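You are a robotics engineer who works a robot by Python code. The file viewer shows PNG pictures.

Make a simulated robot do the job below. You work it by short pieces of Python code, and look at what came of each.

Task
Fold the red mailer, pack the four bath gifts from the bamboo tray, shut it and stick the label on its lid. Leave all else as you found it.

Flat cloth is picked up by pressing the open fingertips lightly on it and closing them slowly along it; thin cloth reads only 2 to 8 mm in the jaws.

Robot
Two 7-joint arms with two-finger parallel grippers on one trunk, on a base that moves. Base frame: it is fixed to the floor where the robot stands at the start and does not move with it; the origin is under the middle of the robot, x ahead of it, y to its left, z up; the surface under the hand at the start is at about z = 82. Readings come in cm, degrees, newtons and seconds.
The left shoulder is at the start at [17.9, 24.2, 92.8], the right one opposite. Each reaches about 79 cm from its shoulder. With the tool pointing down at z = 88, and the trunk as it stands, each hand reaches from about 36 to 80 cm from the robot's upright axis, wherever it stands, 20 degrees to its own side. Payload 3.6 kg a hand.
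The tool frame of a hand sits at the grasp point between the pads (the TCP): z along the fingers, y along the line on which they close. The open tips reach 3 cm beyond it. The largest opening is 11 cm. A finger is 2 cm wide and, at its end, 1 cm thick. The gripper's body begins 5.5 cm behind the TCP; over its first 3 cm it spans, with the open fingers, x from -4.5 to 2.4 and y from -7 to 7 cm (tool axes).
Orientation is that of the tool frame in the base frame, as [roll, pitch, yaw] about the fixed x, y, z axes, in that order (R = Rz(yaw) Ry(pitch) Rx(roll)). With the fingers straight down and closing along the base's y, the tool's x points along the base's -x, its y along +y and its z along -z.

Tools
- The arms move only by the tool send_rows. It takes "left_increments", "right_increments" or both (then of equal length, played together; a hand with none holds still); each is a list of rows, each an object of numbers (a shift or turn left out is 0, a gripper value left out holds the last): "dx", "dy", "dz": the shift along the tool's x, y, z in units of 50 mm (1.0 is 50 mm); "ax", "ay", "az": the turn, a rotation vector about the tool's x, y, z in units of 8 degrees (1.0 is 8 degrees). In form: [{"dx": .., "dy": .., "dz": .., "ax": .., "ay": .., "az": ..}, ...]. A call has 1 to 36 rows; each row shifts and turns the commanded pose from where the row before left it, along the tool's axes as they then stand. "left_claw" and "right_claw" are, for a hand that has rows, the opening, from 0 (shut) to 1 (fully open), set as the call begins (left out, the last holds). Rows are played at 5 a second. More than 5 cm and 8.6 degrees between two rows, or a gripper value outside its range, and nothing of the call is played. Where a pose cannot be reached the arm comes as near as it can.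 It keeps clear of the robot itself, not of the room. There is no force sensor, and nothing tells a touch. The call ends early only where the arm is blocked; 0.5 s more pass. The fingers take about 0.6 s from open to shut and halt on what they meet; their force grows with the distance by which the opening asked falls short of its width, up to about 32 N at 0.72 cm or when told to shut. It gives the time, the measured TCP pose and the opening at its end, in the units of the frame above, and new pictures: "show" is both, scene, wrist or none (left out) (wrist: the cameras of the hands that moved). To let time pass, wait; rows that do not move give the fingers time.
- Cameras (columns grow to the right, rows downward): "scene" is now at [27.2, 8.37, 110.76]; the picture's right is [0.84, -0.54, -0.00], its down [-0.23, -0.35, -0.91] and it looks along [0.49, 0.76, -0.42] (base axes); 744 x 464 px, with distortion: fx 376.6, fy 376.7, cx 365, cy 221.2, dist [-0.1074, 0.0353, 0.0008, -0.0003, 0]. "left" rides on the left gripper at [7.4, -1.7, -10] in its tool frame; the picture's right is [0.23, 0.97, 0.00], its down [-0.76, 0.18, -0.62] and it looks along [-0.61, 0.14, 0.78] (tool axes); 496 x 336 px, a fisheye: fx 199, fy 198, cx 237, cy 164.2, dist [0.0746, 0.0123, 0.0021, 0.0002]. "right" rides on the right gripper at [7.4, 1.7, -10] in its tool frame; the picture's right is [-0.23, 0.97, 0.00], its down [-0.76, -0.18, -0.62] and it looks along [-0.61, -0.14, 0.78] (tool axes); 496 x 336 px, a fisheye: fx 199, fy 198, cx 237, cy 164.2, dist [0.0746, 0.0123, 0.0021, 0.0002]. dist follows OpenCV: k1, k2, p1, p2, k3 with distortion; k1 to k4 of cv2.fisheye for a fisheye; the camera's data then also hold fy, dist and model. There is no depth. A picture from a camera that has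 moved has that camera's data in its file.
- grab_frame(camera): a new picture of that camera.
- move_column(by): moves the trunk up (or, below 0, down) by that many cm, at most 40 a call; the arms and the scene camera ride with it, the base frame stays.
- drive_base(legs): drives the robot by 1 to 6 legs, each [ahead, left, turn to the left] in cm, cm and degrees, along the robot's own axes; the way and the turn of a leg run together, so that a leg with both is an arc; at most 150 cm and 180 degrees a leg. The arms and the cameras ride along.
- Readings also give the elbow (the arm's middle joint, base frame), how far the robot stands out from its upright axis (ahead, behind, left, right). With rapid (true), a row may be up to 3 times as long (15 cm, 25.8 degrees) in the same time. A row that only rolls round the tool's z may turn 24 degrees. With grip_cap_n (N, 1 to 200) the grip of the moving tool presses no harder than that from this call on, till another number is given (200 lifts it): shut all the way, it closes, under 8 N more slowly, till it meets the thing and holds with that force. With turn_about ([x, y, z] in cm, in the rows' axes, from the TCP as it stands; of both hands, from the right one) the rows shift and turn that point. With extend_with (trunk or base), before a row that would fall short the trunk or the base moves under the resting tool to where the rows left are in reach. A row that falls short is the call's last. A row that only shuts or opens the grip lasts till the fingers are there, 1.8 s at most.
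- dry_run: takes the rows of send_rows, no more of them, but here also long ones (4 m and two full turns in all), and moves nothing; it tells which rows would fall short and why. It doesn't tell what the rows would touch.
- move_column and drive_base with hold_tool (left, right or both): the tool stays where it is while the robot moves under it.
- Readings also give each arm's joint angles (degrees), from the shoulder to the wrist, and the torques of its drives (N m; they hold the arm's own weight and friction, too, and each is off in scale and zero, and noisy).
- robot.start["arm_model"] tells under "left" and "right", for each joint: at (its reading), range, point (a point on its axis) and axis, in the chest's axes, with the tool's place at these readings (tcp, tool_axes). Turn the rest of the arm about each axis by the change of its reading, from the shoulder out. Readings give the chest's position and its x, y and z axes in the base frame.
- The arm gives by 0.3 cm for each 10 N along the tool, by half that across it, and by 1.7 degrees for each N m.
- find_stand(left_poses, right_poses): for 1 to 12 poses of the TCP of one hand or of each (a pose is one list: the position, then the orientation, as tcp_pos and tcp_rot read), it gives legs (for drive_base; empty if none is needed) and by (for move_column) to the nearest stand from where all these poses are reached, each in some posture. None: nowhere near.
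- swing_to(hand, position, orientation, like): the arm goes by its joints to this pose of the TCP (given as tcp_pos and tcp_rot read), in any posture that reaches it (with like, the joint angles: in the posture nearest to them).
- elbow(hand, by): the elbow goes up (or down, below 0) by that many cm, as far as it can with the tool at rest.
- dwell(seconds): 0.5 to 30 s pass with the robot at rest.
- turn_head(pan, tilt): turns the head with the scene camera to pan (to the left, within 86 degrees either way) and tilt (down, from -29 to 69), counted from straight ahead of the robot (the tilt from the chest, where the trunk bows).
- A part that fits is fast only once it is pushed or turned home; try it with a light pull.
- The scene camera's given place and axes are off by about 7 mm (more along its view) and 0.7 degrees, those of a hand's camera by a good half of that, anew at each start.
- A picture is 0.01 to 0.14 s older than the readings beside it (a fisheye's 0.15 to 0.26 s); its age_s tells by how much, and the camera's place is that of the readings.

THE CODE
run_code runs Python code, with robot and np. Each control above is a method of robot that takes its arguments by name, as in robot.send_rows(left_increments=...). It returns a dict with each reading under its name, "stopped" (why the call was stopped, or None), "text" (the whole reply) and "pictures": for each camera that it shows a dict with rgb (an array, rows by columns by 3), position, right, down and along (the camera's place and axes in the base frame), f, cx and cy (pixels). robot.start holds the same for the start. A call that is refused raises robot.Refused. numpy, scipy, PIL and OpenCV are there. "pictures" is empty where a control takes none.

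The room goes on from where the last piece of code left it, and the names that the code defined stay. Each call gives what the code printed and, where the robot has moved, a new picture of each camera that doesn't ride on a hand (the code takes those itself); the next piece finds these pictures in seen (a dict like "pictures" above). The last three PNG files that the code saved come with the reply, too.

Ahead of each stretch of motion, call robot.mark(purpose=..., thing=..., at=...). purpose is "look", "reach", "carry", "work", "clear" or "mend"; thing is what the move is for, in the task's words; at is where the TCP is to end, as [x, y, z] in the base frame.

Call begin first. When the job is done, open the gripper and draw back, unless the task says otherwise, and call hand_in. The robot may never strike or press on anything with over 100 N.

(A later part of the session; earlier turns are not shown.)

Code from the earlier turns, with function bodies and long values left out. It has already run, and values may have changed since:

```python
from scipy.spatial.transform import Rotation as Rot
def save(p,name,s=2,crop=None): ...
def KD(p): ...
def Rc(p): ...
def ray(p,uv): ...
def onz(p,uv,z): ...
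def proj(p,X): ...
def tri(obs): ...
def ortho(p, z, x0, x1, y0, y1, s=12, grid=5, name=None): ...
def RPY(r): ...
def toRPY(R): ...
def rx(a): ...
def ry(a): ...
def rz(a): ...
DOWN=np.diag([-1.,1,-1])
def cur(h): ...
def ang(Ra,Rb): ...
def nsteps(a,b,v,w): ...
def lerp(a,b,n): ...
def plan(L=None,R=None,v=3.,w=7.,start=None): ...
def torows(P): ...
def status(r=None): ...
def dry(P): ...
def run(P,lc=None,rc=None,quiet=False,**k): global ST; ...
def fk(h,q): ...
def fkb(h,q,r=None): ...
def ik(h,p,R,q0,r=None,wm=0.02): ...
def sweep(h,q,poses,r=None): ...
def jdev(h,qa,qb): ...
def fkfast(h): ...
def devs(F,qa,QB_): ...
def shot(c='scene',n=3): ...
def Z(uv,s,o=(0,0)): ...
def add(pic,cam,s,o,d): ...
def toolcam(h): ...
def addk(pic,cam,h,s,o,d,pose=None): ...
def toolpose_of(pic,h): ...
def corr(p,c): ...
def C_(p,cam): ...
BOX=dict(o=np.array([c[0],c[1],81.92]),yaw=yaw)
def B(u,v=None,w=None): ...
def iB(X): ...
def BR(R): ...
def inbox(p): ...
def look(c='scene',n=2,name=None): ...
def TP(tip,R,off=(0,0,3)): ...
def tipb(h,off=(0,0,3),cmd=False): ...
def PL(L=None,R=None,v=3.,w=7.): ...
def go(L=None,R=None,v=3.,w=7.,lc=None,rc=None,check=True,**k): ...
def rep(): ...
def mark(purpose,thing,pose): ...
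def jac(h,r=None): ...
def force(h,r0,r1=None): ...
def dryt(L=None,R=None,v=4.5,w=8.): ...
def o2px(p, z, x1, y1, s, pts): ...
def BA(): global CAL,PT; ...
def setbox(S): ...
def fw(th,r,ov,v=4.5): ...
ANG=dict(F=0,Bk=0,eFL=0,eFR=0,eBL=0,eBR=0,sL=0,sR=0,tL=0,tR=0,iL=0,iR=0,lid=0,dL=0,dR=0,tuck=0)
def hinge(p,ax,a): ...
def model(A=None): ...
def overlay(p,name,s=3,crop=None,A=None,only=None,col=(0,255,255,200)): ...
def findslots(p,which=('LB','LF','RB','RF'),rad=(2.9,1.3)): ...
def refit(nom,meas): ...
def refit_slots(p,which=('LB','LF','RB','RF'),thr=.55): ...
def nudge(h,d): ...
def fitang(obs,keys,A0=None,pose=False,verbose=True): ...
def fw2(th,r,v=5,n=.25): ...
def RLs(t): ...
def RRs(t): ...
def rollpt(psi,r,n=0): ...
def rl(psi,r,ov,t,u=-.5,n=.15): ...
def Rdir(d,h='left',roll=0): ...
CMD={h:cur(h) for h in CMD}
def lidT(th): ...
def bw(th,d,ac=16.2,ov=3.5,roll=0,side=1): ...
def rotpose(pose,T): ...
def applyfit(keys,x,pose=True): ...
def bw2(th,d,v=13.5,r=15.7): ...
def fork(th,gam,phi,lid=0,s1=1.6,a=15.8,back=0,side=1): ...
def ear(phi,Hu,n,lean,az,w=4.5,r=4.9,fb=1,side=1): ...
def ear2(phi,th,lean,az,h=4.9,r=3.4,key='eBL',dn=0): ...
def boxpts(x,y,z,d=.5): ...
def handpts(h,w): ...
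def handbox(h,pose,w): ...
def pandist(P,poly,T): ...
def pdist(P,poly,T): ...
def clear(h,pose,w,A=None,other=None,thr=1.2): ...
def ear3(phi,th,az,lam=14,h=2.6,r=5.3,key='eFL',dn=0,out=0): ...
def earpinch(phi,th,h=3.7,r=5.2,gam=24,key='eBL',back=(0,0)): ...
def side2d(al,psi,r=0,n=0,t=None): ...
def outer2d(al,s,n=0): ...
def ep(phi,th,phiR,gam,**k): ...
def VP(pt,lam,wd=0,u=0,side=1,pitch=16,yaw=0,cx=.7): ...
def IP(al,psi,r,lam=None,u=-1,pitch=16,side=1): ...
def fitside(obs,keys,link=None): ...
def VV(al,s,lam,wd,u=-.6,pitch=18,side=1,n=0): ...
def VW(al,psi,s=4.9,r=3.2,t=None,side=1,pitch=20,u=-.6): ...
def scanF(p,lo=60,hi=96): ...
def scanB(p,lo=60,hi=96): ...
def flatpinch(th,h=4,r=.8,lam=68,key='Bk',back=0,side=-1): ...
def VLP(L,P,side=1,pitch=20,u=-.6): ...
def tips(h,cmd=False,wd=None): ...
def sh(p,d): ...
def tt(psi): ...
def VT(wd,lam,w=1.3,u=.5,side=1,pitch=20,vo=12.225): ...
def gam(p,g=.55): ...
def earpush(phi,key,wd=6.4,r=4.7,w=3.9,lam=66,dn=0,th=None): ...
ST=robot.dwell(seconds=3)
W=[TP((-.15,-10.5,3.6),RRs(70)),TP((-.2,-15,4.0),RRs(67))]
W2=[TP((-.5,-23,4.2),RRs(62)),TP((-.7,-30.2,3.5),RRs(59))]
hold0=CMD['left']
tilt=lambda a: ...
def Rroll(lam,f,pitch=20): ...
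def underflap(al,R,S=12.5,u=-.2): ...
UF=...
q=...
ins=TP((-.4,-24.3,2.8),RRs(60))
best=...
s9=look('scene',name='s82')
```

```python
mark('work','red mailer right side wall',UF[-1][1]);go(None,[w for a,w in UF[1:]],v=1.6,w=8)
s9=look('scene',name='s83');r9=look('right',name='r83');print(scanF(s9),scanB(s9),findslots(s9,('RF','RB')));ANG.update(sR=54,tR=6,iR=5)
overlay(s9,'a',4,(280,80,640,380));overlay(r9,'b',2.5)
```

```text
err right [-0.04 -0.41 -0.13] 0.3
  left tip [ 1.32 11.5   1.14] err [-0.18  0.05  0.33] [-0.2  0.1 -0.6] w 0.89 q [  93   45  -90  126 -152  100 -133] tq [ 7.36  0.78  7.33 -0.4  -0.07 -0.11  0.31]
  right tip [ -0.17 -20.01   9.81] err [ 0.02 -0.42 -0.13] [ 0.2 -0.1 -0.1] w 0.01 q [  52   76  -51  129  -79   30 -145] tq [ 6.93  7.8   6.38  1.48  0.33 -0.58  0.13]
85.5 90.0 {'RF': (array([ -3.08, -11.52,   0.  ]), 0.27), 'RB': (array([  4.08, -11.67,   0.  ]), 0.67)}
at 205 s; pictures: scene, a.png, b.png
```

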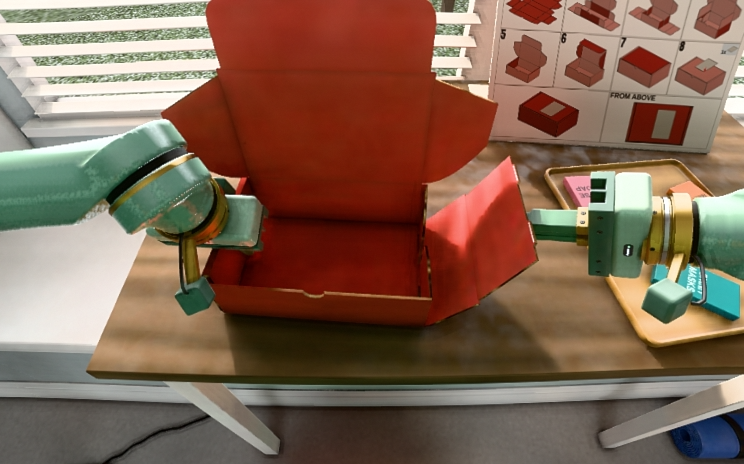

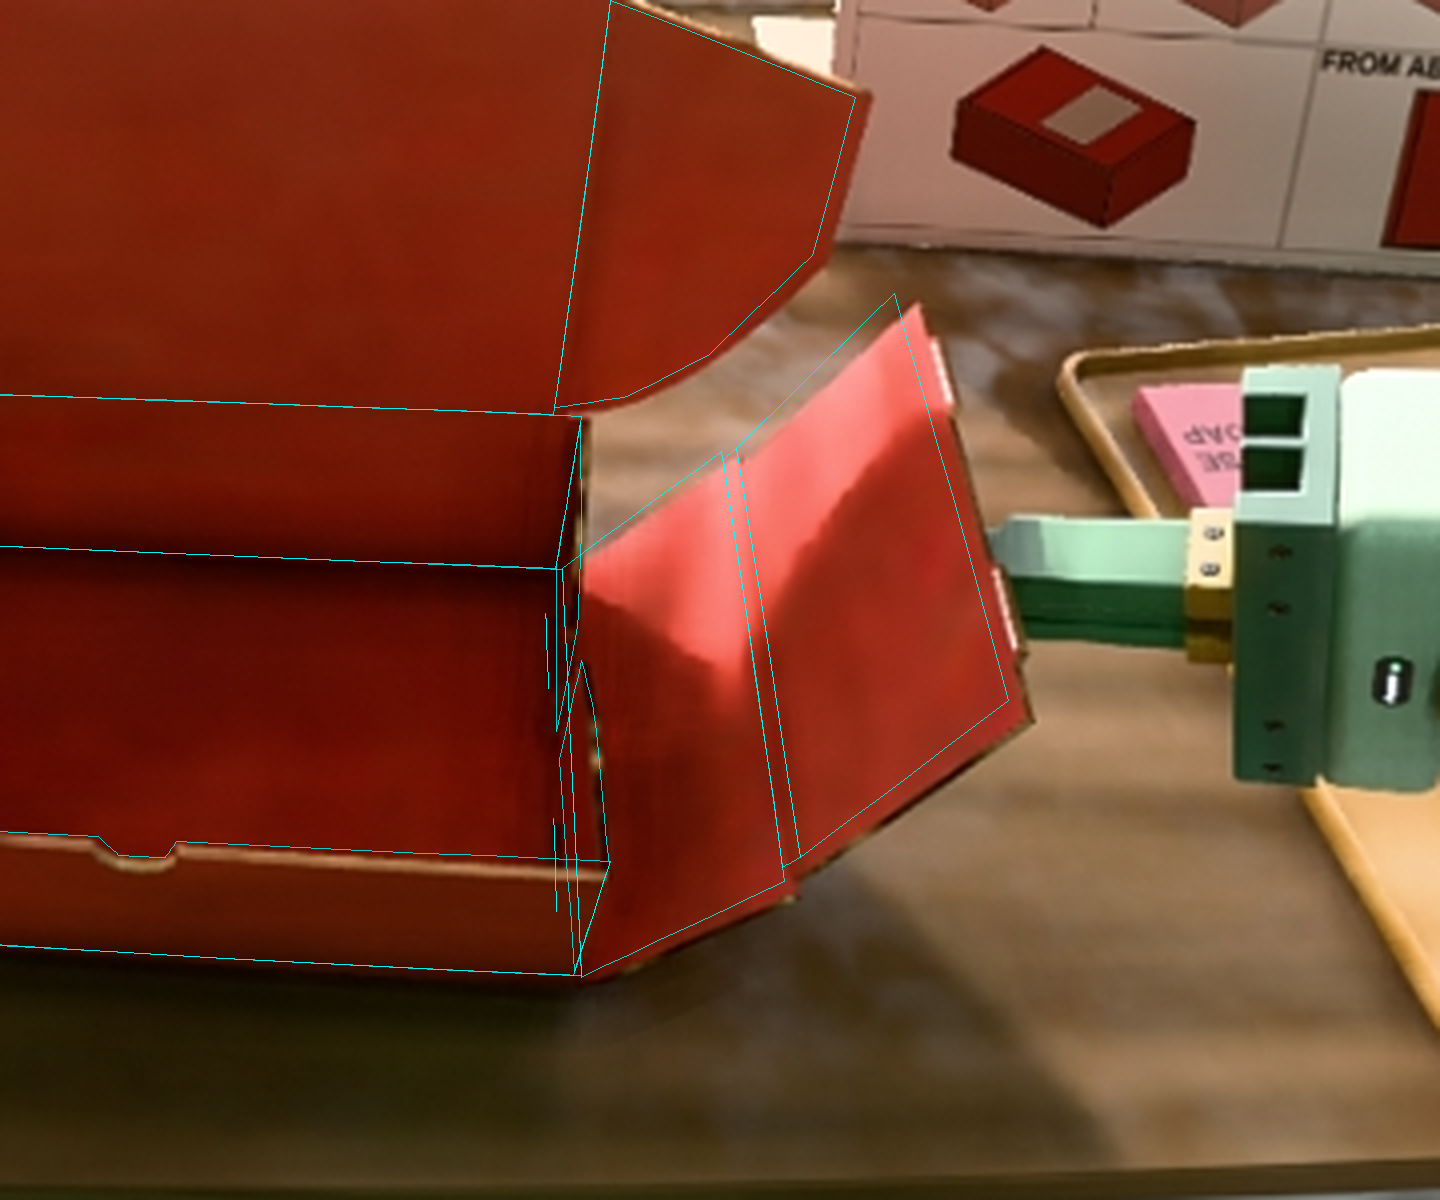

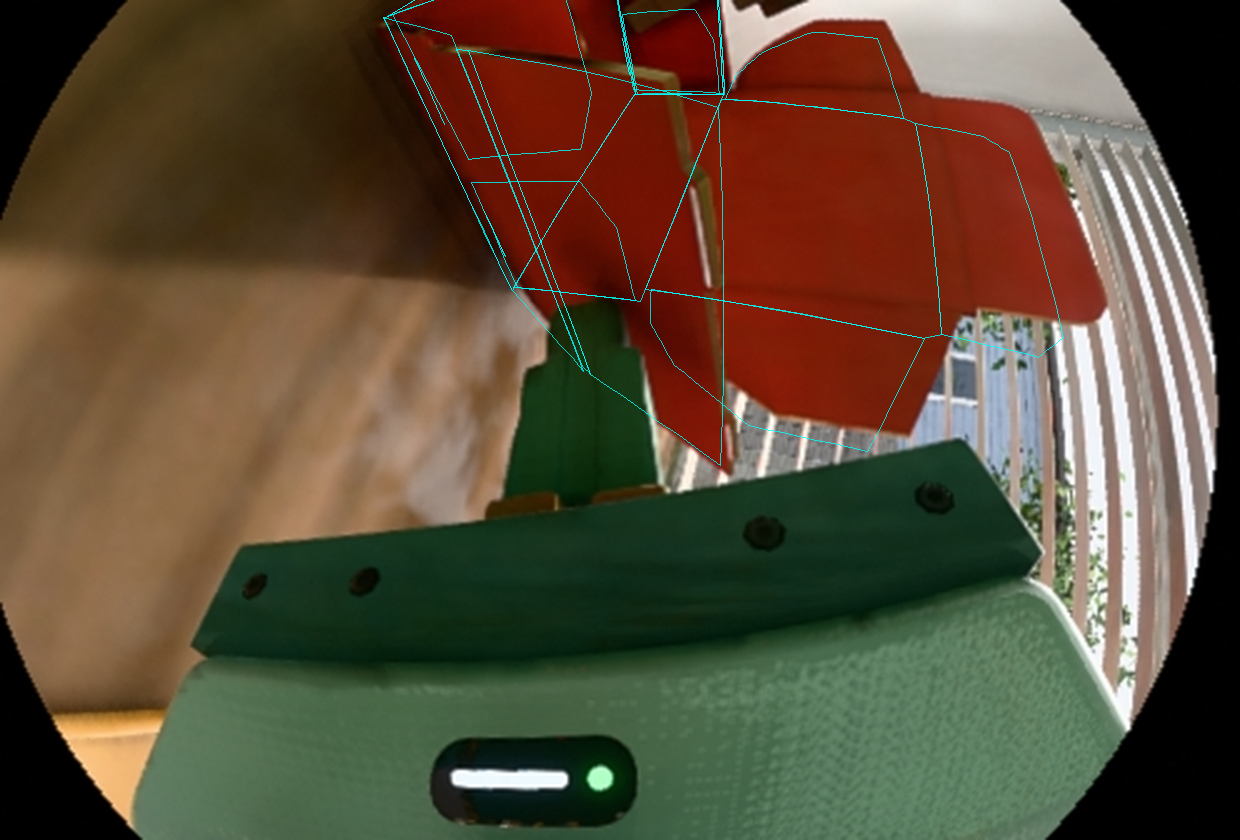

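```python
BOX['o']=B(-.05,-.2,0);BOX['yaw']-=.25
CMD['right']=sh(CMD['right'],(.05,-.3,-.1))
def UP(al,psi,lam,wd,r=4.0,t=None,side=-1,pitch=20,u=-.9):
    n=max(0,.85*np.sin(np.radians(180-lam-al-psi)));P=side2d(al,psi,r,n,t)
    return TP((u,side*P[0],P[1]),rx(-lam*side)@ry(-pitch)@DOWN,off=(.7,-side*wd/2,3))
S=[(64,12,66,4),(77,12,67,8),(89,14,68,8),(90.5,30,68,8)]
W=[UP(*s) for s in S]
for s,w in zip(S,W): print(s,iB(w[0]+w[1]@[.7,-s[3]/2,3]),clear('right',w,s[3],{'sR':s[0],'tR':s[1]/2,'iR':s[1]/2},thr=1.5),min(P[:,2].min() for k,P in handbox('right',w,s[3]).items() if k[0]!='f').round(1))
print(dryt(None,W))
mark('work','red mailer right side wall',W[-1])
go(None,W[:1],v=3.5,rc=4/11);go(None,W[1:2],v=3.5,rc=8/11);rr0=ST
go(None,W[2:3],v=1.2)
s9=look('scene',name='s84');r9=look('right',name='r84');print(scanF(s9),scanB(s9),findslots(s9,('RF','RB')),force('right',rr0));ANG.update(sR=88,tR=7,iR=7)
overlay(s9,'a',4,(280,80,640,380));overlay(r9,'b',2.5)
```

```text
(64, 12, 66, 4) [ -0.9  -18.9    7.43] hands 22.0 f+-iR:-0.05 6.3
(77, 12, 67, 8) [ -0.9  -17.57   4.6 ] hands 19.2 f+-iR:-0.09 5.2
(89, 14, 68, 8) [ -0.9  -14.51   4.71] hands 16.3 f+-iR:-0.12 5.2
(90.5, 30, 68, 8) [ -0.9  -12.93   4.24] hands 14.7 f+-iR:-0.12 f--eFR:1.08 f--sR:0.65 4.7
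(4, 'every row is in reach')
  left tip [ 1.32 11.7   1.14] err [-0.19  0.05  0.33] [-0.3  0.1 -0.6] w 0.89 q [  94   45  -90  126 -152  100 -133] tq [ 7.81  0.02  7.31 -0.81  0.14  0.06  0.2 ]
  right tip [ -0.13 -18.21   9.5 ] err [0.12 0.09 0.14] [ 0.1 -0.1  0.1] w 3.99 q [  55   74  -57  130  -83   26 -140] tq [ 6.75  6.3   5.89  1.73  0.19 -0.51  0.11]
  left tip [ 1.31 11.72  1.14] err [-0.19  0.06  0.33] [-0.2  0.1 -0.5] w 0.89 q [  94   45  -90  126 -152  100 -133] tq [ 7.75  0.2   7.54 -0.62 -0.2  -0.08  0.22]
  right tip [ -0.18 -16.18   8.36] err [ 0.06  0.04 -0.03] [ 0.2 -0.1 -0. ] w 7.99 q [  56   71  -59  130  -92   25 -132] tq [ 7.09  6.7   5.72  2.27  0.14 -0.62  0.09]
  left tip [ 1.33 11.76  1.14] err [-0.18  0.1   0.33] [-0.2 -0.1 -0.4] w 0.89 q [  94   45  -90  126 -152  100 -132] tq [ 6.91  0.03  7.95 -0.3   0.1  -0.23  0.21]
  right tip [ -0.12 -13.21   8.47] err [ 0.11  0.02 -0.04] [ 0.2  0.1 -0.2] w 7.99 q [  57   65  -60  131 -107   26 -118] tq [ 7.86  5.19  5.95  2.56 -0.02 -0.74  0.14]
86.0 90.5 {'RF': (array([ -3.08, -11.22,   0.  ]), 0.38), 'RB': (array([  4.03, -11.37,   0.  ]), 0.62)} [-2.34 -4.72 -0.3 ]
at 208 s; pictures: scene, a.png, b.png
```

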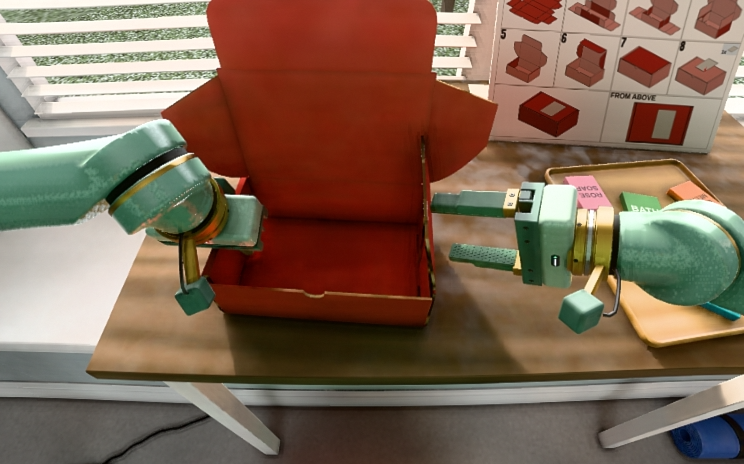

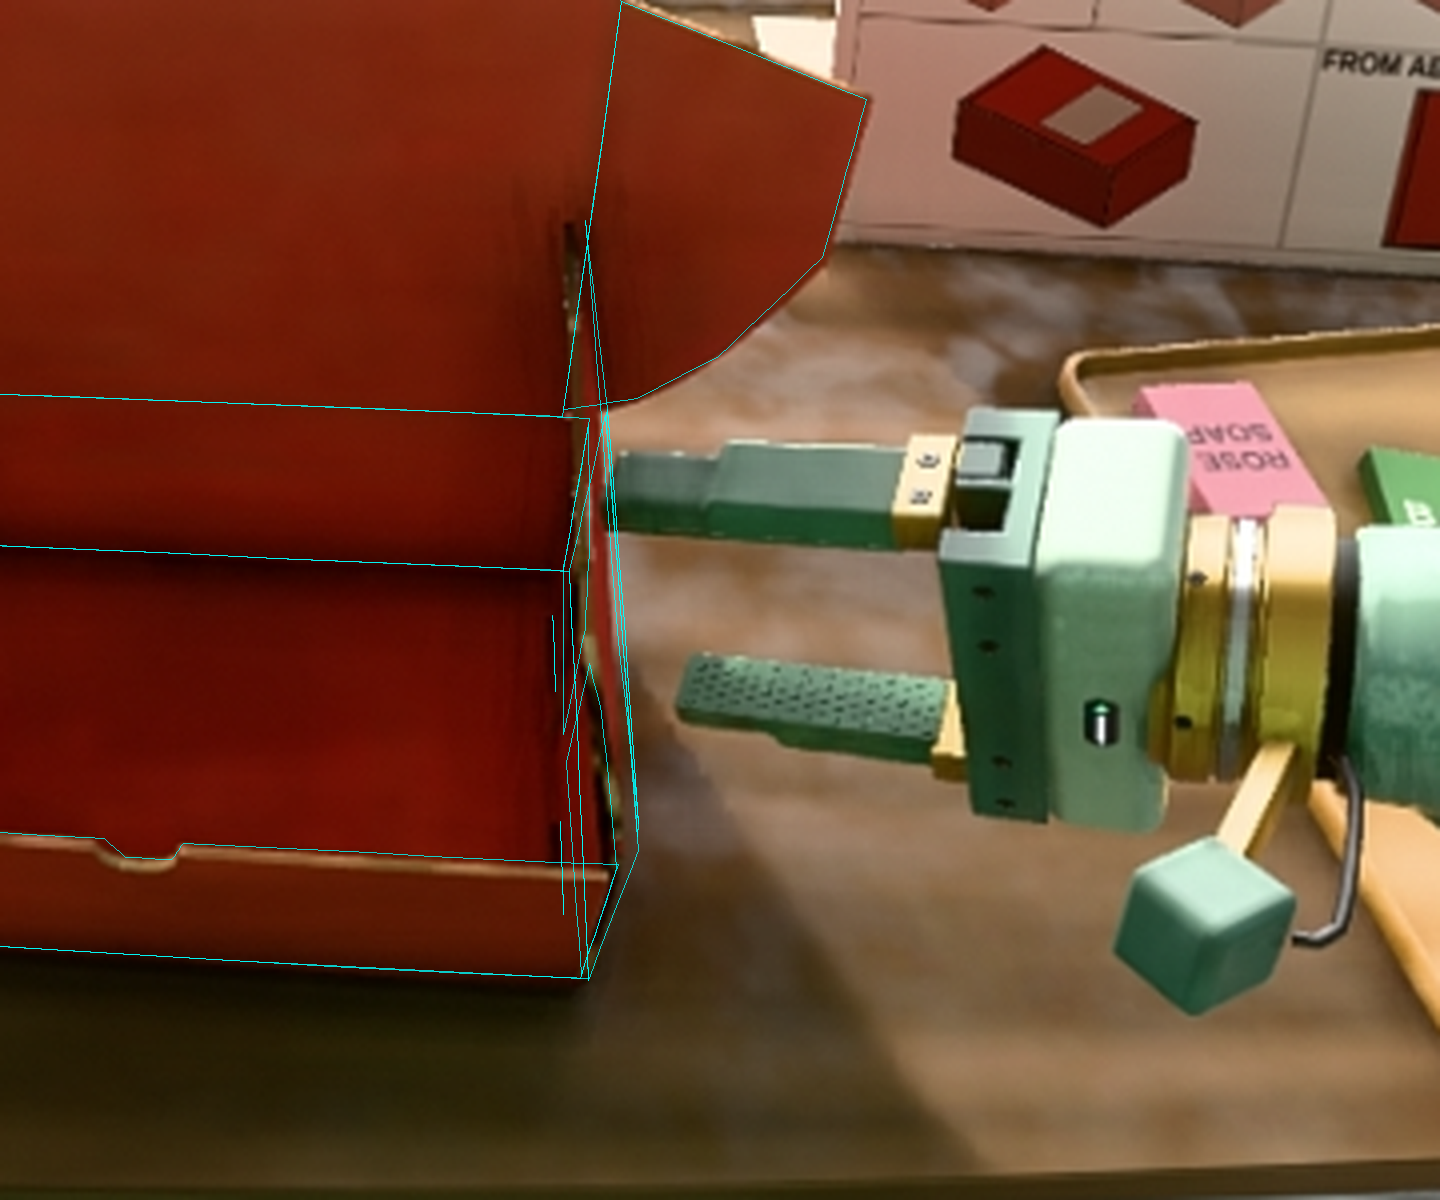

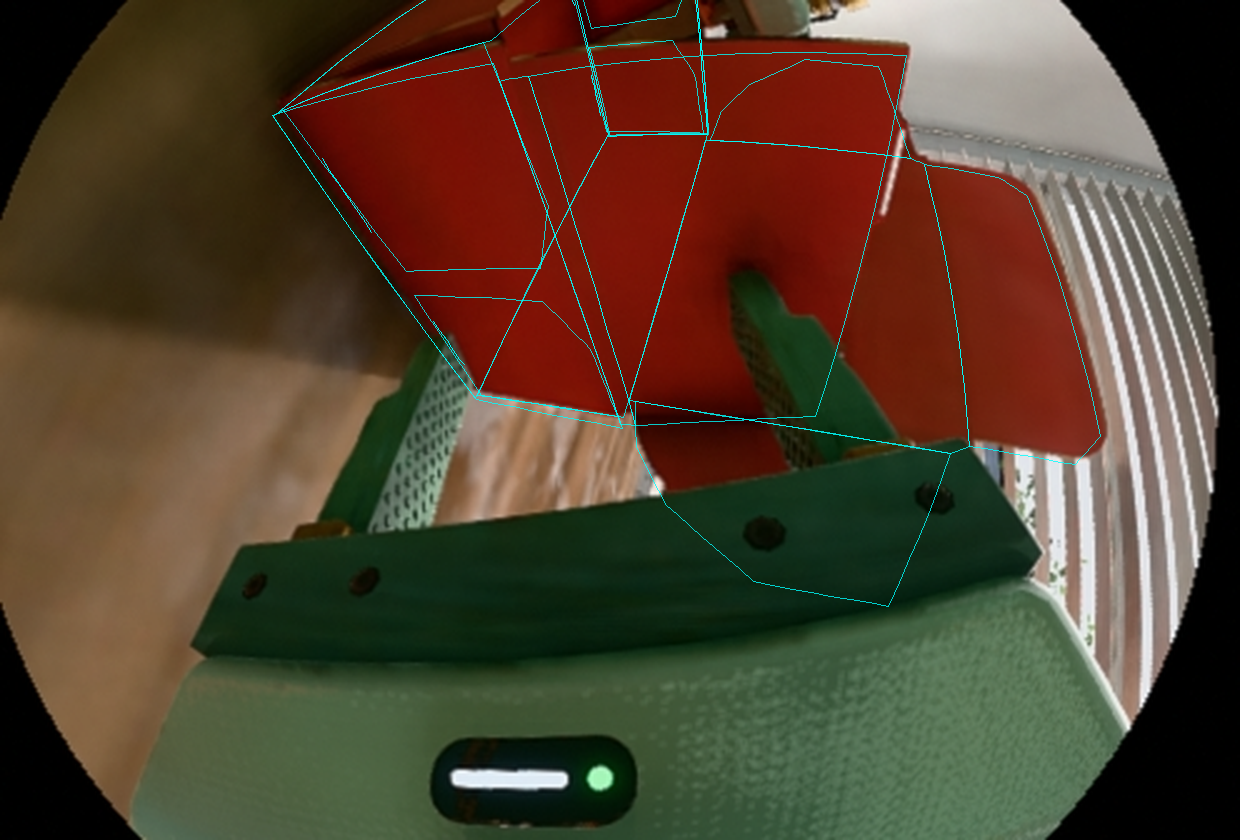

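```python
BOX['o']=B(-.05,.15,0);BOX['yaw']-=.3;ANG.update(F=86.5)
def t2(p): return min(p-12,95)
steps=[VW(90.3,p,s=3.9,r=3.9,t=t2(p),side=-1,u=-.9) for p in (44,60,76,92)]
print([(round(d,2),round(l,1)) for w,d,l in steps])
w0=UP(90.5,30,68,8,t=20)
mark('work','red mailer right inner wall',steps[-1][0])
go(None,[w0,steps[0][0]],v=.9,rc=steps[0][1]/11 if steps[0][1]>7.7 else None)
s9=look('scene',name='s85');print(force('right',rr0),findslots(s9,('RF','RB')));ANG.update(sR=90,tR=32,iR=12);overlay(s9,'c',3,(280,80,640,380))
for w,d,l in steps[1:3]: go(None,[w],v=1.5,w=6,rc=d/11);print(force('right',rr0))
s9=look('scene',name='s86');r9=look('right',name='r86');print(scanF(s9),scanB(s9),tips('right'));ANG.update(sR=90,tR=64,iR=12)
overlay(s9,'a',4,(280,80,640,380));overlay(r9,'b',2.5)
```

```text
[(np.float64(7.83), np.float64(66.5)), (np.float64(7.37), np.float64(57.6)), (np.float64(6.78), np.float64(48.5)), (np.float64(6.05), np.float64(39.2))]
  left tip [ 1.38 11.62  1.11] err [-0.11  0.09  0.3 ] [ 0.   0.  -0.4] w 0.89 q [  94   45  -90  126 -153  100 -133] tq [ 7.63 -0.9   7.99  0.35  0.09 -0.36  0.3 ]
  right tip [ -0.12 -11.04   7.55] err [ 0.1  -0.17  0.08] [ 0.1 -0.2 -0.4] w 7.83 q [  56   60  -60  131 -122   31 -108] tq [ 8.25  2.58  4.75  3.13  0.16 -0.72  0.26]
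[ -4.26 -13.19   1.54] {'RF': (array([ -3.23, -11.32,   0.  ]), 0.47), 'RB': (array([  3.08, -10.72,   0.  ]), 0.03)}
  left tip [ 1.39 11.66  1.11] err [-0.11  0.14  0.3 ] [ 0.   0.  -0.4] w 0.89 q [  94   45  -90  126 -153  100 -133] tq [ 7.31 -1.05  8.46 -0.28  0.69 -0.51  0.12]
  right tip [ -0.13 -10.6    7.08] err [ 0.1  -0.17  0.05] [ 0.  -0.5 -0.2] w 7.38 q [  61   57  -62  132 -132   45 -106] tq [ 8.5   1.99  4.57  2.67  0.21 -0.81  0.09]
[ -5.38 -14.89   2.38]
  left tip [ 1.35 11.7   1.1 ] err [-0.14  0.17  0.29] [ 0.  -0.  -0.3] w 0.89 q [  94   45  -90  126 -153  100 -133] tq [ 7.51 -1.35  8.2   0.    0.33 -0.52  0.2 ]
  right tip [ -0.16 -10.25   6.62] err [ 0.05 -0.11  0.14] [ 0.  -0.3 -0.6] w 6.82 q [  68   53  -65  133 -139   59 -105] tq [ 8.51  1.73  4.34  2.05  0.06 -0.58  0.14]
[ -6.01 -15.36   3.61]
86.5 90.5 (array([ -0.82, -12.33,   3.9 ]), array([-0.8 , -7.81,  9.01]))
at 211 s; pictures: scene, c.png, a.png, b.png
```

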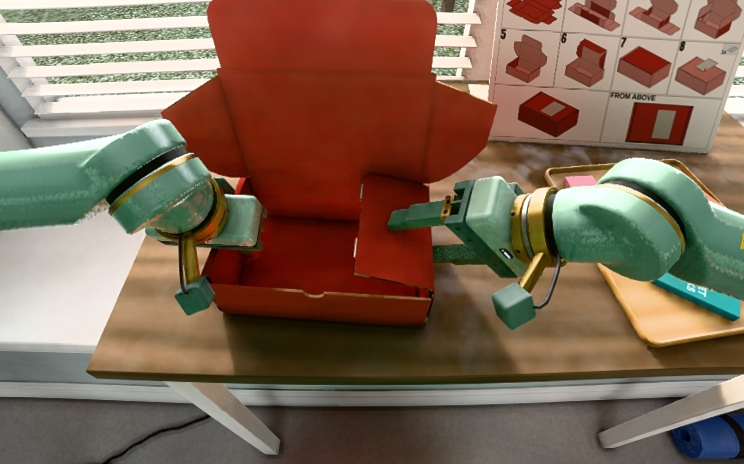

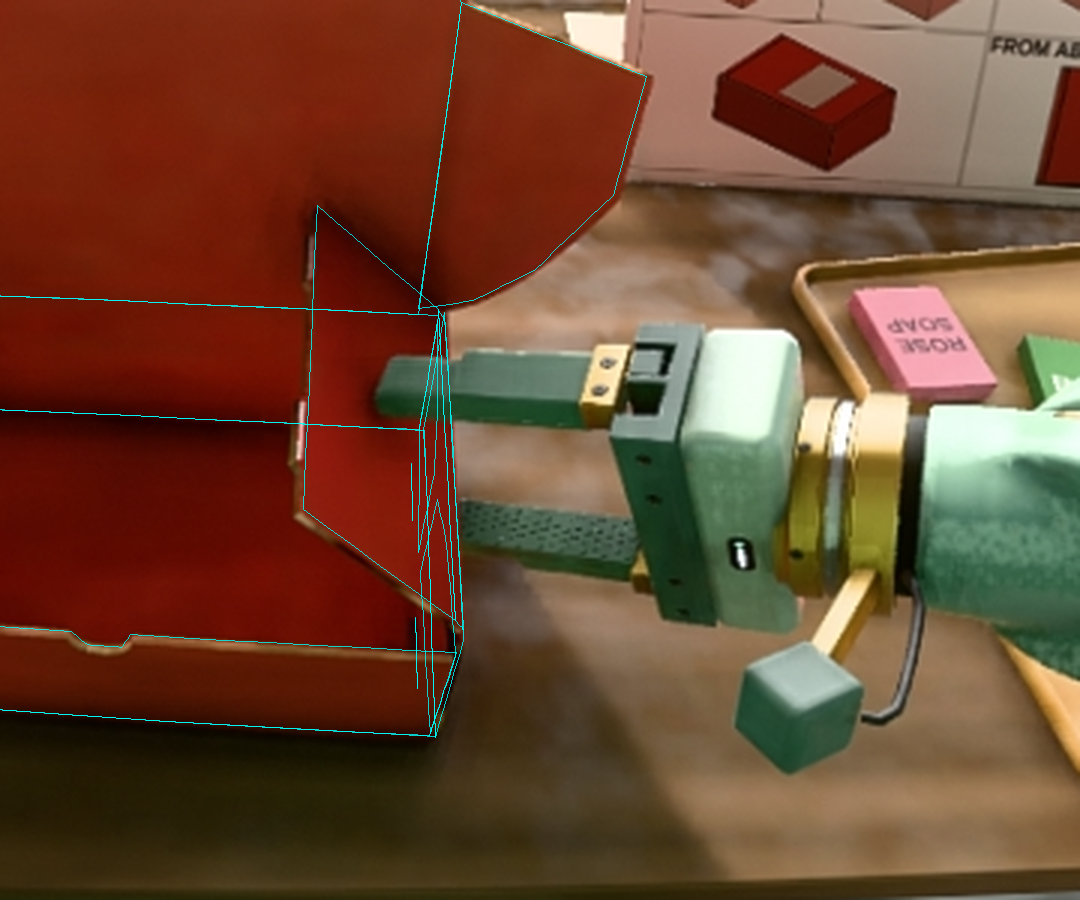

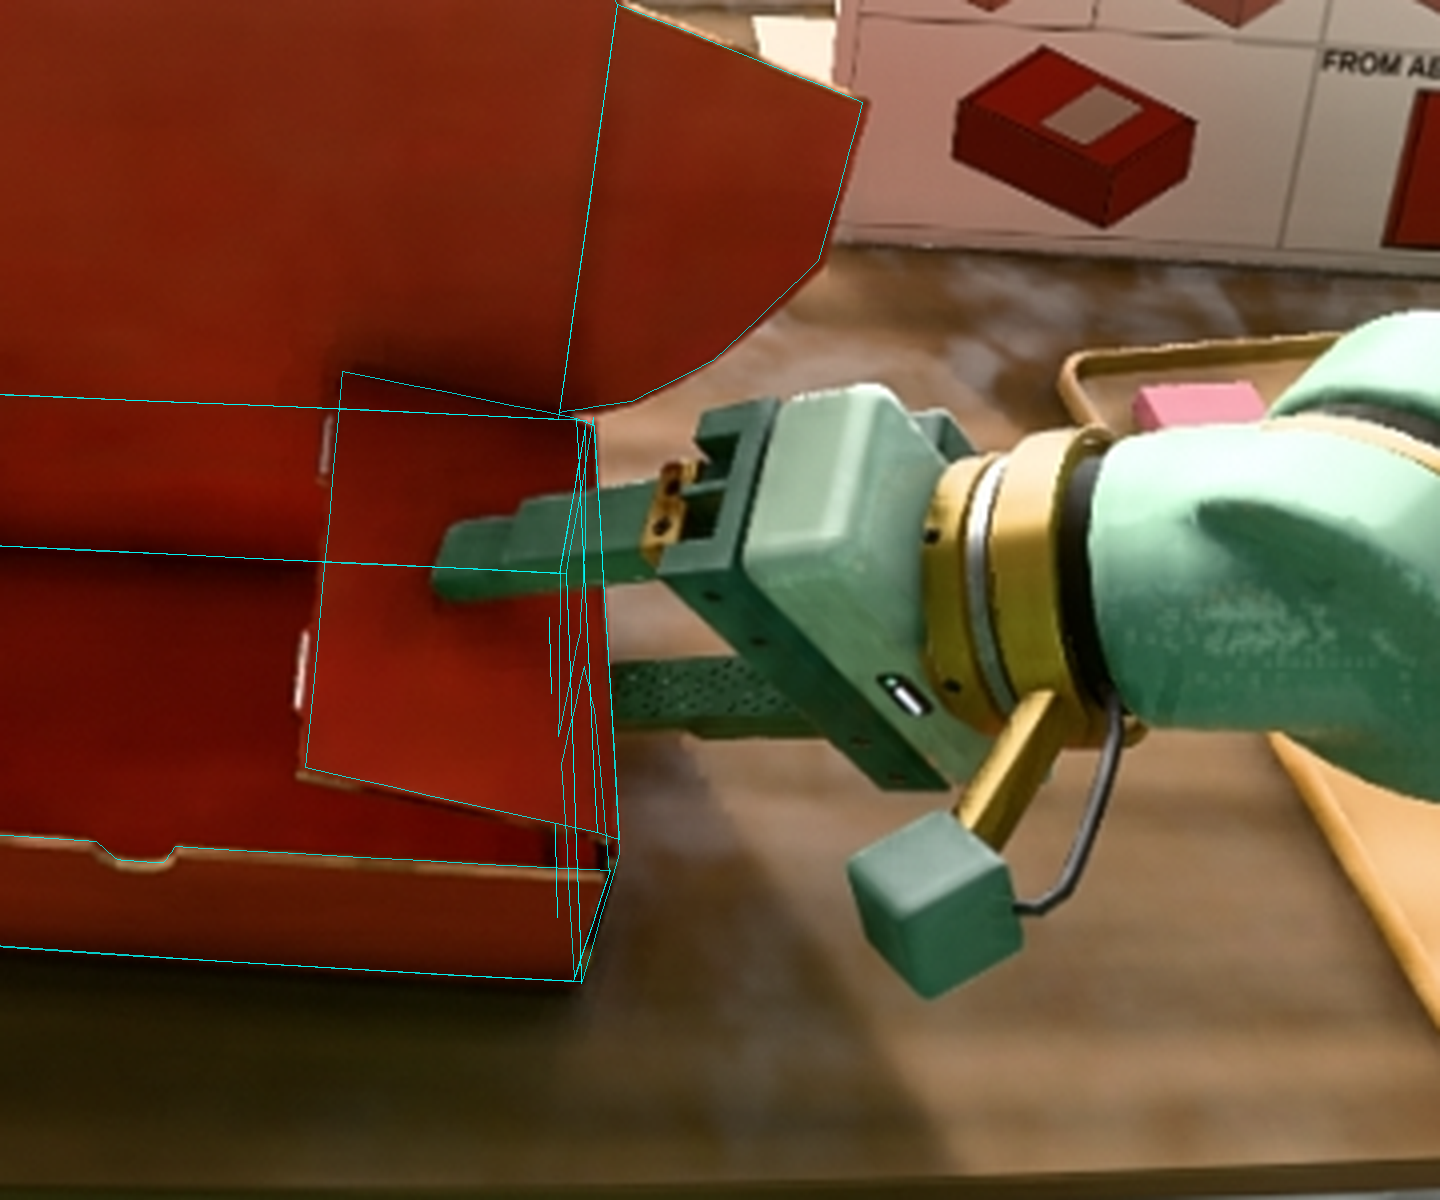

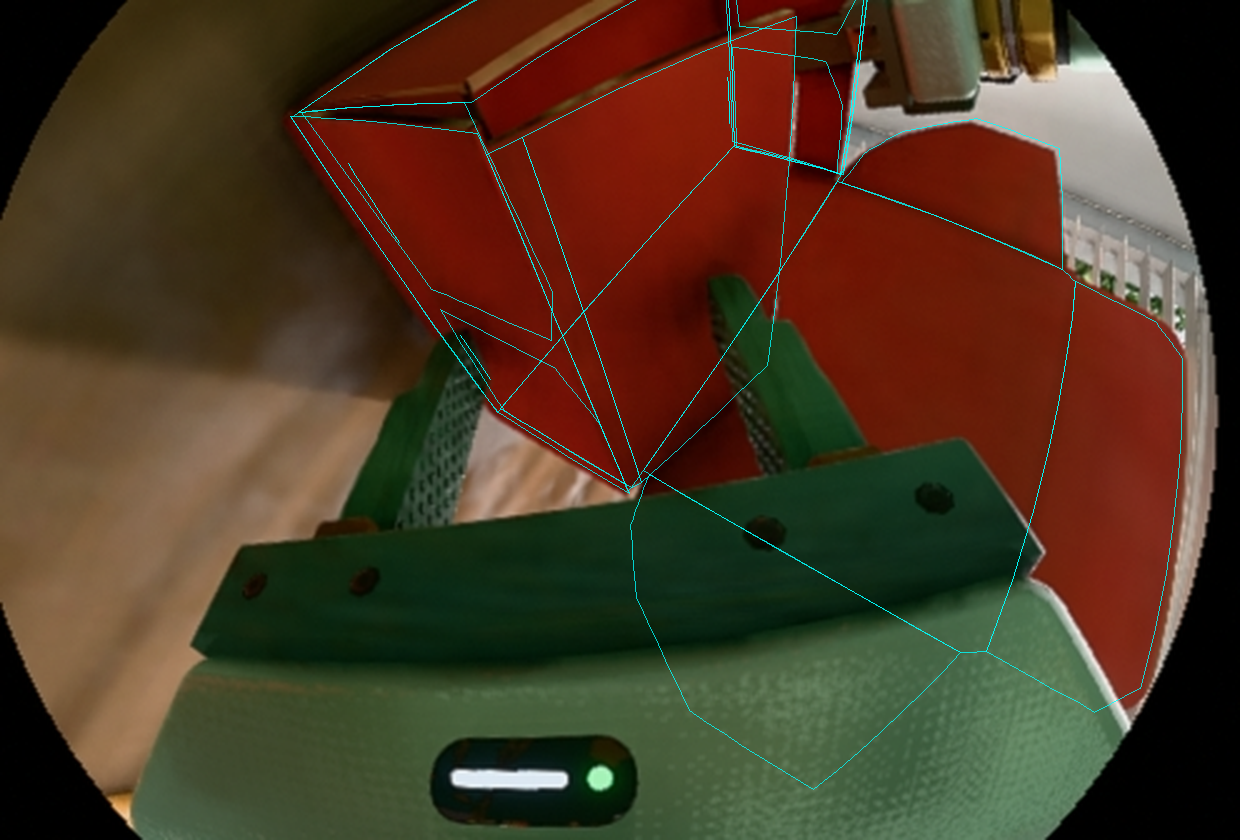

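```python
BOX['o']=B(0,.05,0)
steps=[VW(90.2,p,s=s_,r=3.9,t=t2(p),side=-1,u=-.8) for p,s_ in ((94,3.9),(112,3.9),(129,3.8),(145,3.6))]
print([(round(d,2),round(l,1)) for w,d,l in steps],dryt(None,[s[0] for s in steps]),clear('right',steps[-1][0],3.2,{'tR':95,'iR':50}))
mark('work','red mailer right inner wall',steps[-1][0]);rr0=ST
for w,d,l in steps[:2]: go(None,[w],v=1.5,w=6,rc=d/11);print(force('right',rr0))
e=(cur('right')[0]-CMD['right'][0])[2];assert e<.45,e
for w,d,l in steps[2:]: go(None,[w],v=1.5,w=6,rc=d/11);print(force('right',rr0))
s9=look('scene',name='s87');r9=look('right',name='r87');print(scanF(s9),scanB(s9),tips('right'));ANG.update(sR=90,tR=95,iR=50)
overlay(s9,'a',4,(280,80,640,380));overlay(gam(r9),'b',2.5)
```

```text
[(np.float64(5.95), np.float64(38.2)), (np.float64(5.02), np.float64(27.7)), (np.float64(4.14), np.float64(20.1)), (np.float64(3.23), np.float64(15.4))] (6, 'every row is in reach') hands 11.4 f+-iR:-0.11 f--eFR:0.41 f--eBR:0.58 f--sR:-0.05 f--tR:1.08
  left tip [ 1.37 11.69  1.1 ] err [-0.13  0.2   0.29] [ 0.1 -0.  -0.3] w 0.89 q [  94   45  -90  126 -153  101 -133] tq [ 7.07 -1.64  8.62  0.25  0.44 -0.72  0.19]
  right tip [ -0.13 -10.2    5.94] err [-0.02 -0.15  0.14] [-0.4 -0.3 -0.6] w 5.92 q [  77   48  -71  132 -144   74 -107] tq [ 9.27  0.24  4.56  0.98  0.01 -0.88  0.18]
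[-4.3  -5.55  1.4 ]
  left tip [ 1.37 11.69  1.1 ] err [-0.13  0.2   0.29] [ 0.1 -0.  -0.3] w 0.89 q [  94   45  -90  126 -153  101 -133] tq [ 7.75 -1.74  7.84  0.78  0.32 -0.58  0.2 ]
  right tip [ -0.04 -10.1    5.21] err [0.08 0.02 0.05] [-0.1 -0.3 -0.5] w 5.06 q [  85   42  -77  131 -147   86 -109] tq [10.52 -0.08  5.06  0.6  -0.35 -0.72  0.17]
[-5.3  -5.94 -0.12]
  left tip [ 1.38 11.67  1.07] err [-0.12  0.19  0.26] [ 0.1 -0.  -0.3] w 0.89 q [  94   45  -90  126 -153  101 -133] tq [ 7.47 -2.07  8.15  0.39  0.56 -0.62  0.25]
  right tip [ -0.05 -10.19   4.84] err [0.08 0.17 0.22] [-0.1 -0.3 -0.3] w 4.16 q [  90   38  -82  129 -148   94 -111] tq [ 9.86  1.06  5.07  0.15 -0.3  -0.56  0.21]
[-5.36 -3.38  0.55]
  left tip [ 1.38 11.67  1.06] err [-0.12  0.19  0.25] [ 0.1 -0.  -0.3] w 0.89 q [  94   45  -90  126 -153  101 -133] tq [ 7.27 -2.14  8.41  0.26  1.08 -0.62  0.12]
  right tip [ -0.07 -10.64   4.27] err [0.06 0.08 0.13] [-0.  -0.4 -0. ] w 3.26 q [  93   36  -84  128 -149   98 -112] tq [ 9.68  0.71  5.14  0.03 -0.16 -0.55  0.15]
[-5.44 -4.18  1.02]
87.5 90.5 (array([ -0.72, -12.14,   3.6 ]), array([-0.73, -9.  ,  4.47]))
at 214 s; pictures: scene, a.png, b.png
```

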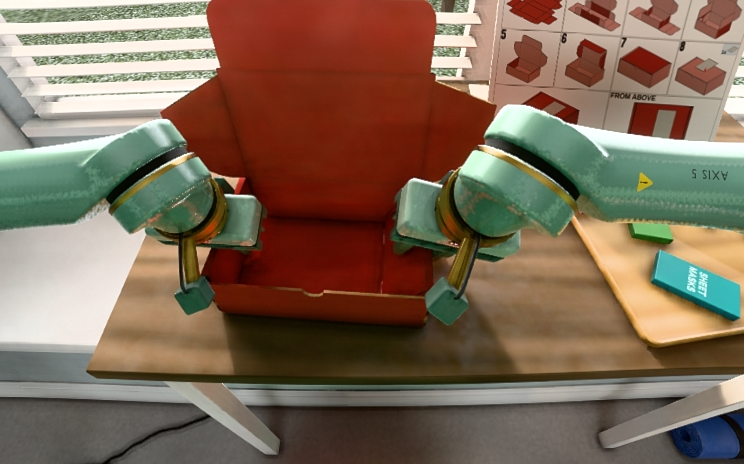

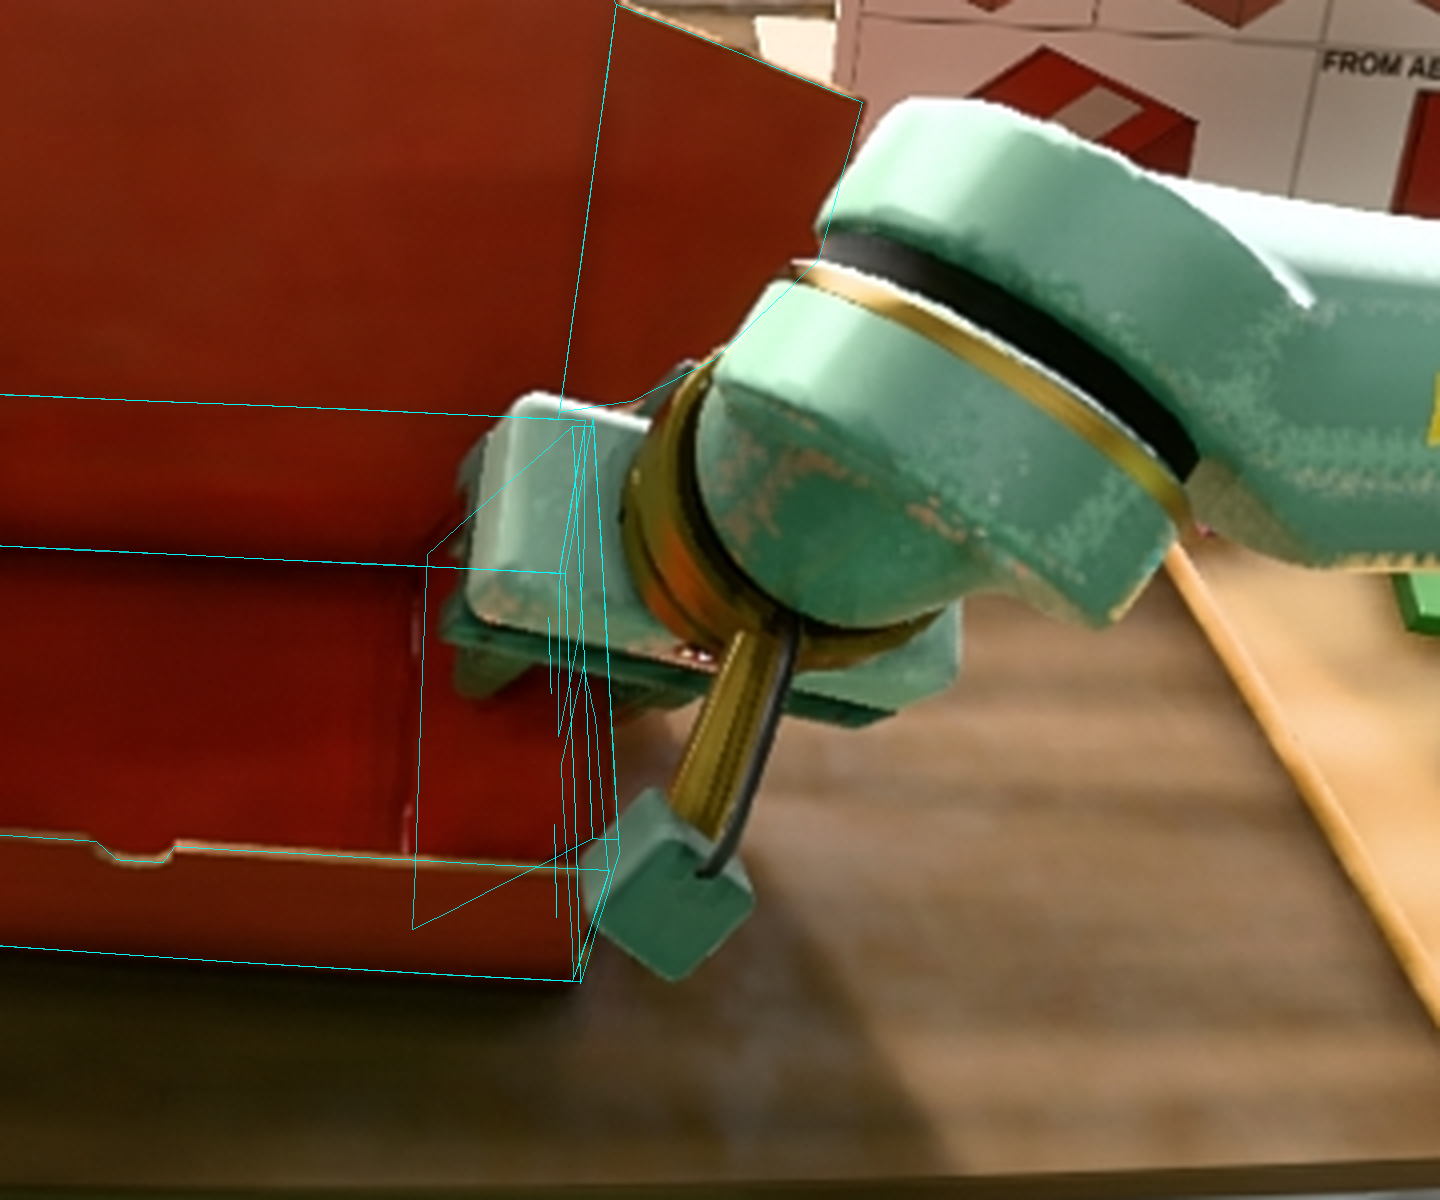

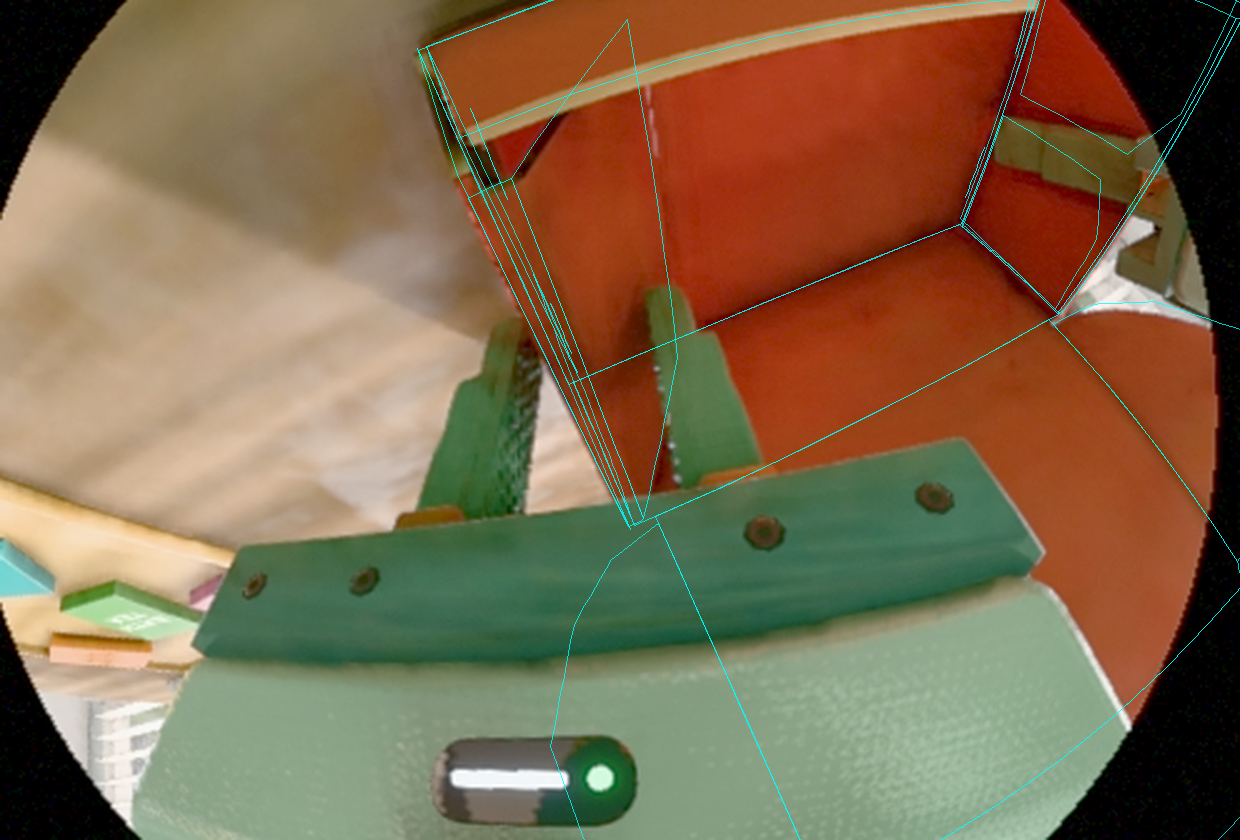

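```python
b0=VT(4.4,2,w=2.7,u=-.1,side=-1,vo=12.3);b1=VT(4.4,-4,w=1.4,u=.4,side=-1,vo=12.25)
print(dryt(None,[b0,b1]),clear('right',b1,4.4,{'tR':95,'iR':58}))
mark('work','red mailer right inner wall',VT(.85,0,side=-1))
go(None,[b0,b1],v=1.2,w=7.5,rc=4.4/11);r1=ST
assert abs((cur('right')[0]-CMD['right'][0])[2])<.45
go(None,[VT(3.1,-4,w=1.4,u=.4,side=-1)],v=2,rc=3.1/11)
go(None,[VT(2.2,-2.5,w=1.45,u=.4,side=-1)],v=2,rc=2.0/11)
s9=look('scene',name='s88');r9=look('right',name='r88');print(scanF(s9),scanB(s9),tips('right'),force('right',r1));ANG.update(sR=90,tR=90,iR=80)
overlay(gam(s9),'a',4,(280,120,560,380));overlay(gam(r9),'b',2.5)
```

```text
(3, 'every row is in reach') hands 8.1 f+-base:0.81 f+-iR:-0.12 f+-table:1.18 f--eFR:0.54 f--eBR:0.62 f--sR:0.02 f--tR:0.02 f--iR:0.67 body-sR:1.01 body-tR:1.01 body-iR:1.02
  left tip [ 1.35 11.58  1.15] err [-0.14  0.11  0.34] [-0.1  0.1 -0.3] w 0.89 q [  94   45  -90  125 -153  101 -132] tq [ 7.36 -0.82  7.81 -0.02  0.21 -0.38  0.1 ]
  right tip [  1.14 -10.49   1.51] err [ 0.07 -0.02  0.02] [ 0.1 -0.1 -0.3] w 4.48 q [ 103   21  -99  116 -148  108 -115] tq [11.97 -1.11  6.03 -0.53 -0.42 -0.75  0.09]
  left tip [ 1.36 11.62  1.15] err [-0.13  0.15  0.34] [-0.1  0.1 -0.4] w 0.89 q [  94   45  -90  126 -153  100 -132] tq [ 7.16 -0.84  7.97  0.04  0.09 -0.42  0.2 ]
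  right tip [  1.09 -11.04   1.47] err [ 0.02  0.   -0.06] [ 1.  -0.3  0. ] w 3.21 q [ 103   23  -99  117 -148  107 -115] tq [11.49  0.54  5.8  -0.74 -0.29 -0.23  0.  ]
  err right [ 0.07  0.01 -0.03] 1.7
  left tip [ 1.39 11.61  1.08] err [-0.1   0.14  0.27] [-0.1  0.1 -0.3] w 0.89 q [  94   45  -90  126 -153  100 -132] tq [ 7.28 -1.33  7.5   0.42  0.05 -0.46  0.18]
  right tip [  1.14 -11.28   1.61] err [ 0.07  0.02 -0.03] [ 1.7 -0.2  0. ] w 2.19 q [ 102   25  -98  118 -148  105 -114] tq [12.31 -0.23  5.44 -0.57 -0.22  0.05 -0.05]
89.0 90.0 (array([  0.48, -12.38,   1.39]), array([  0.48, -10.19,   1.36])) [ 1.04  3.53 -1.23]
at 218 s; pictures: scene, a.png, b.png
```

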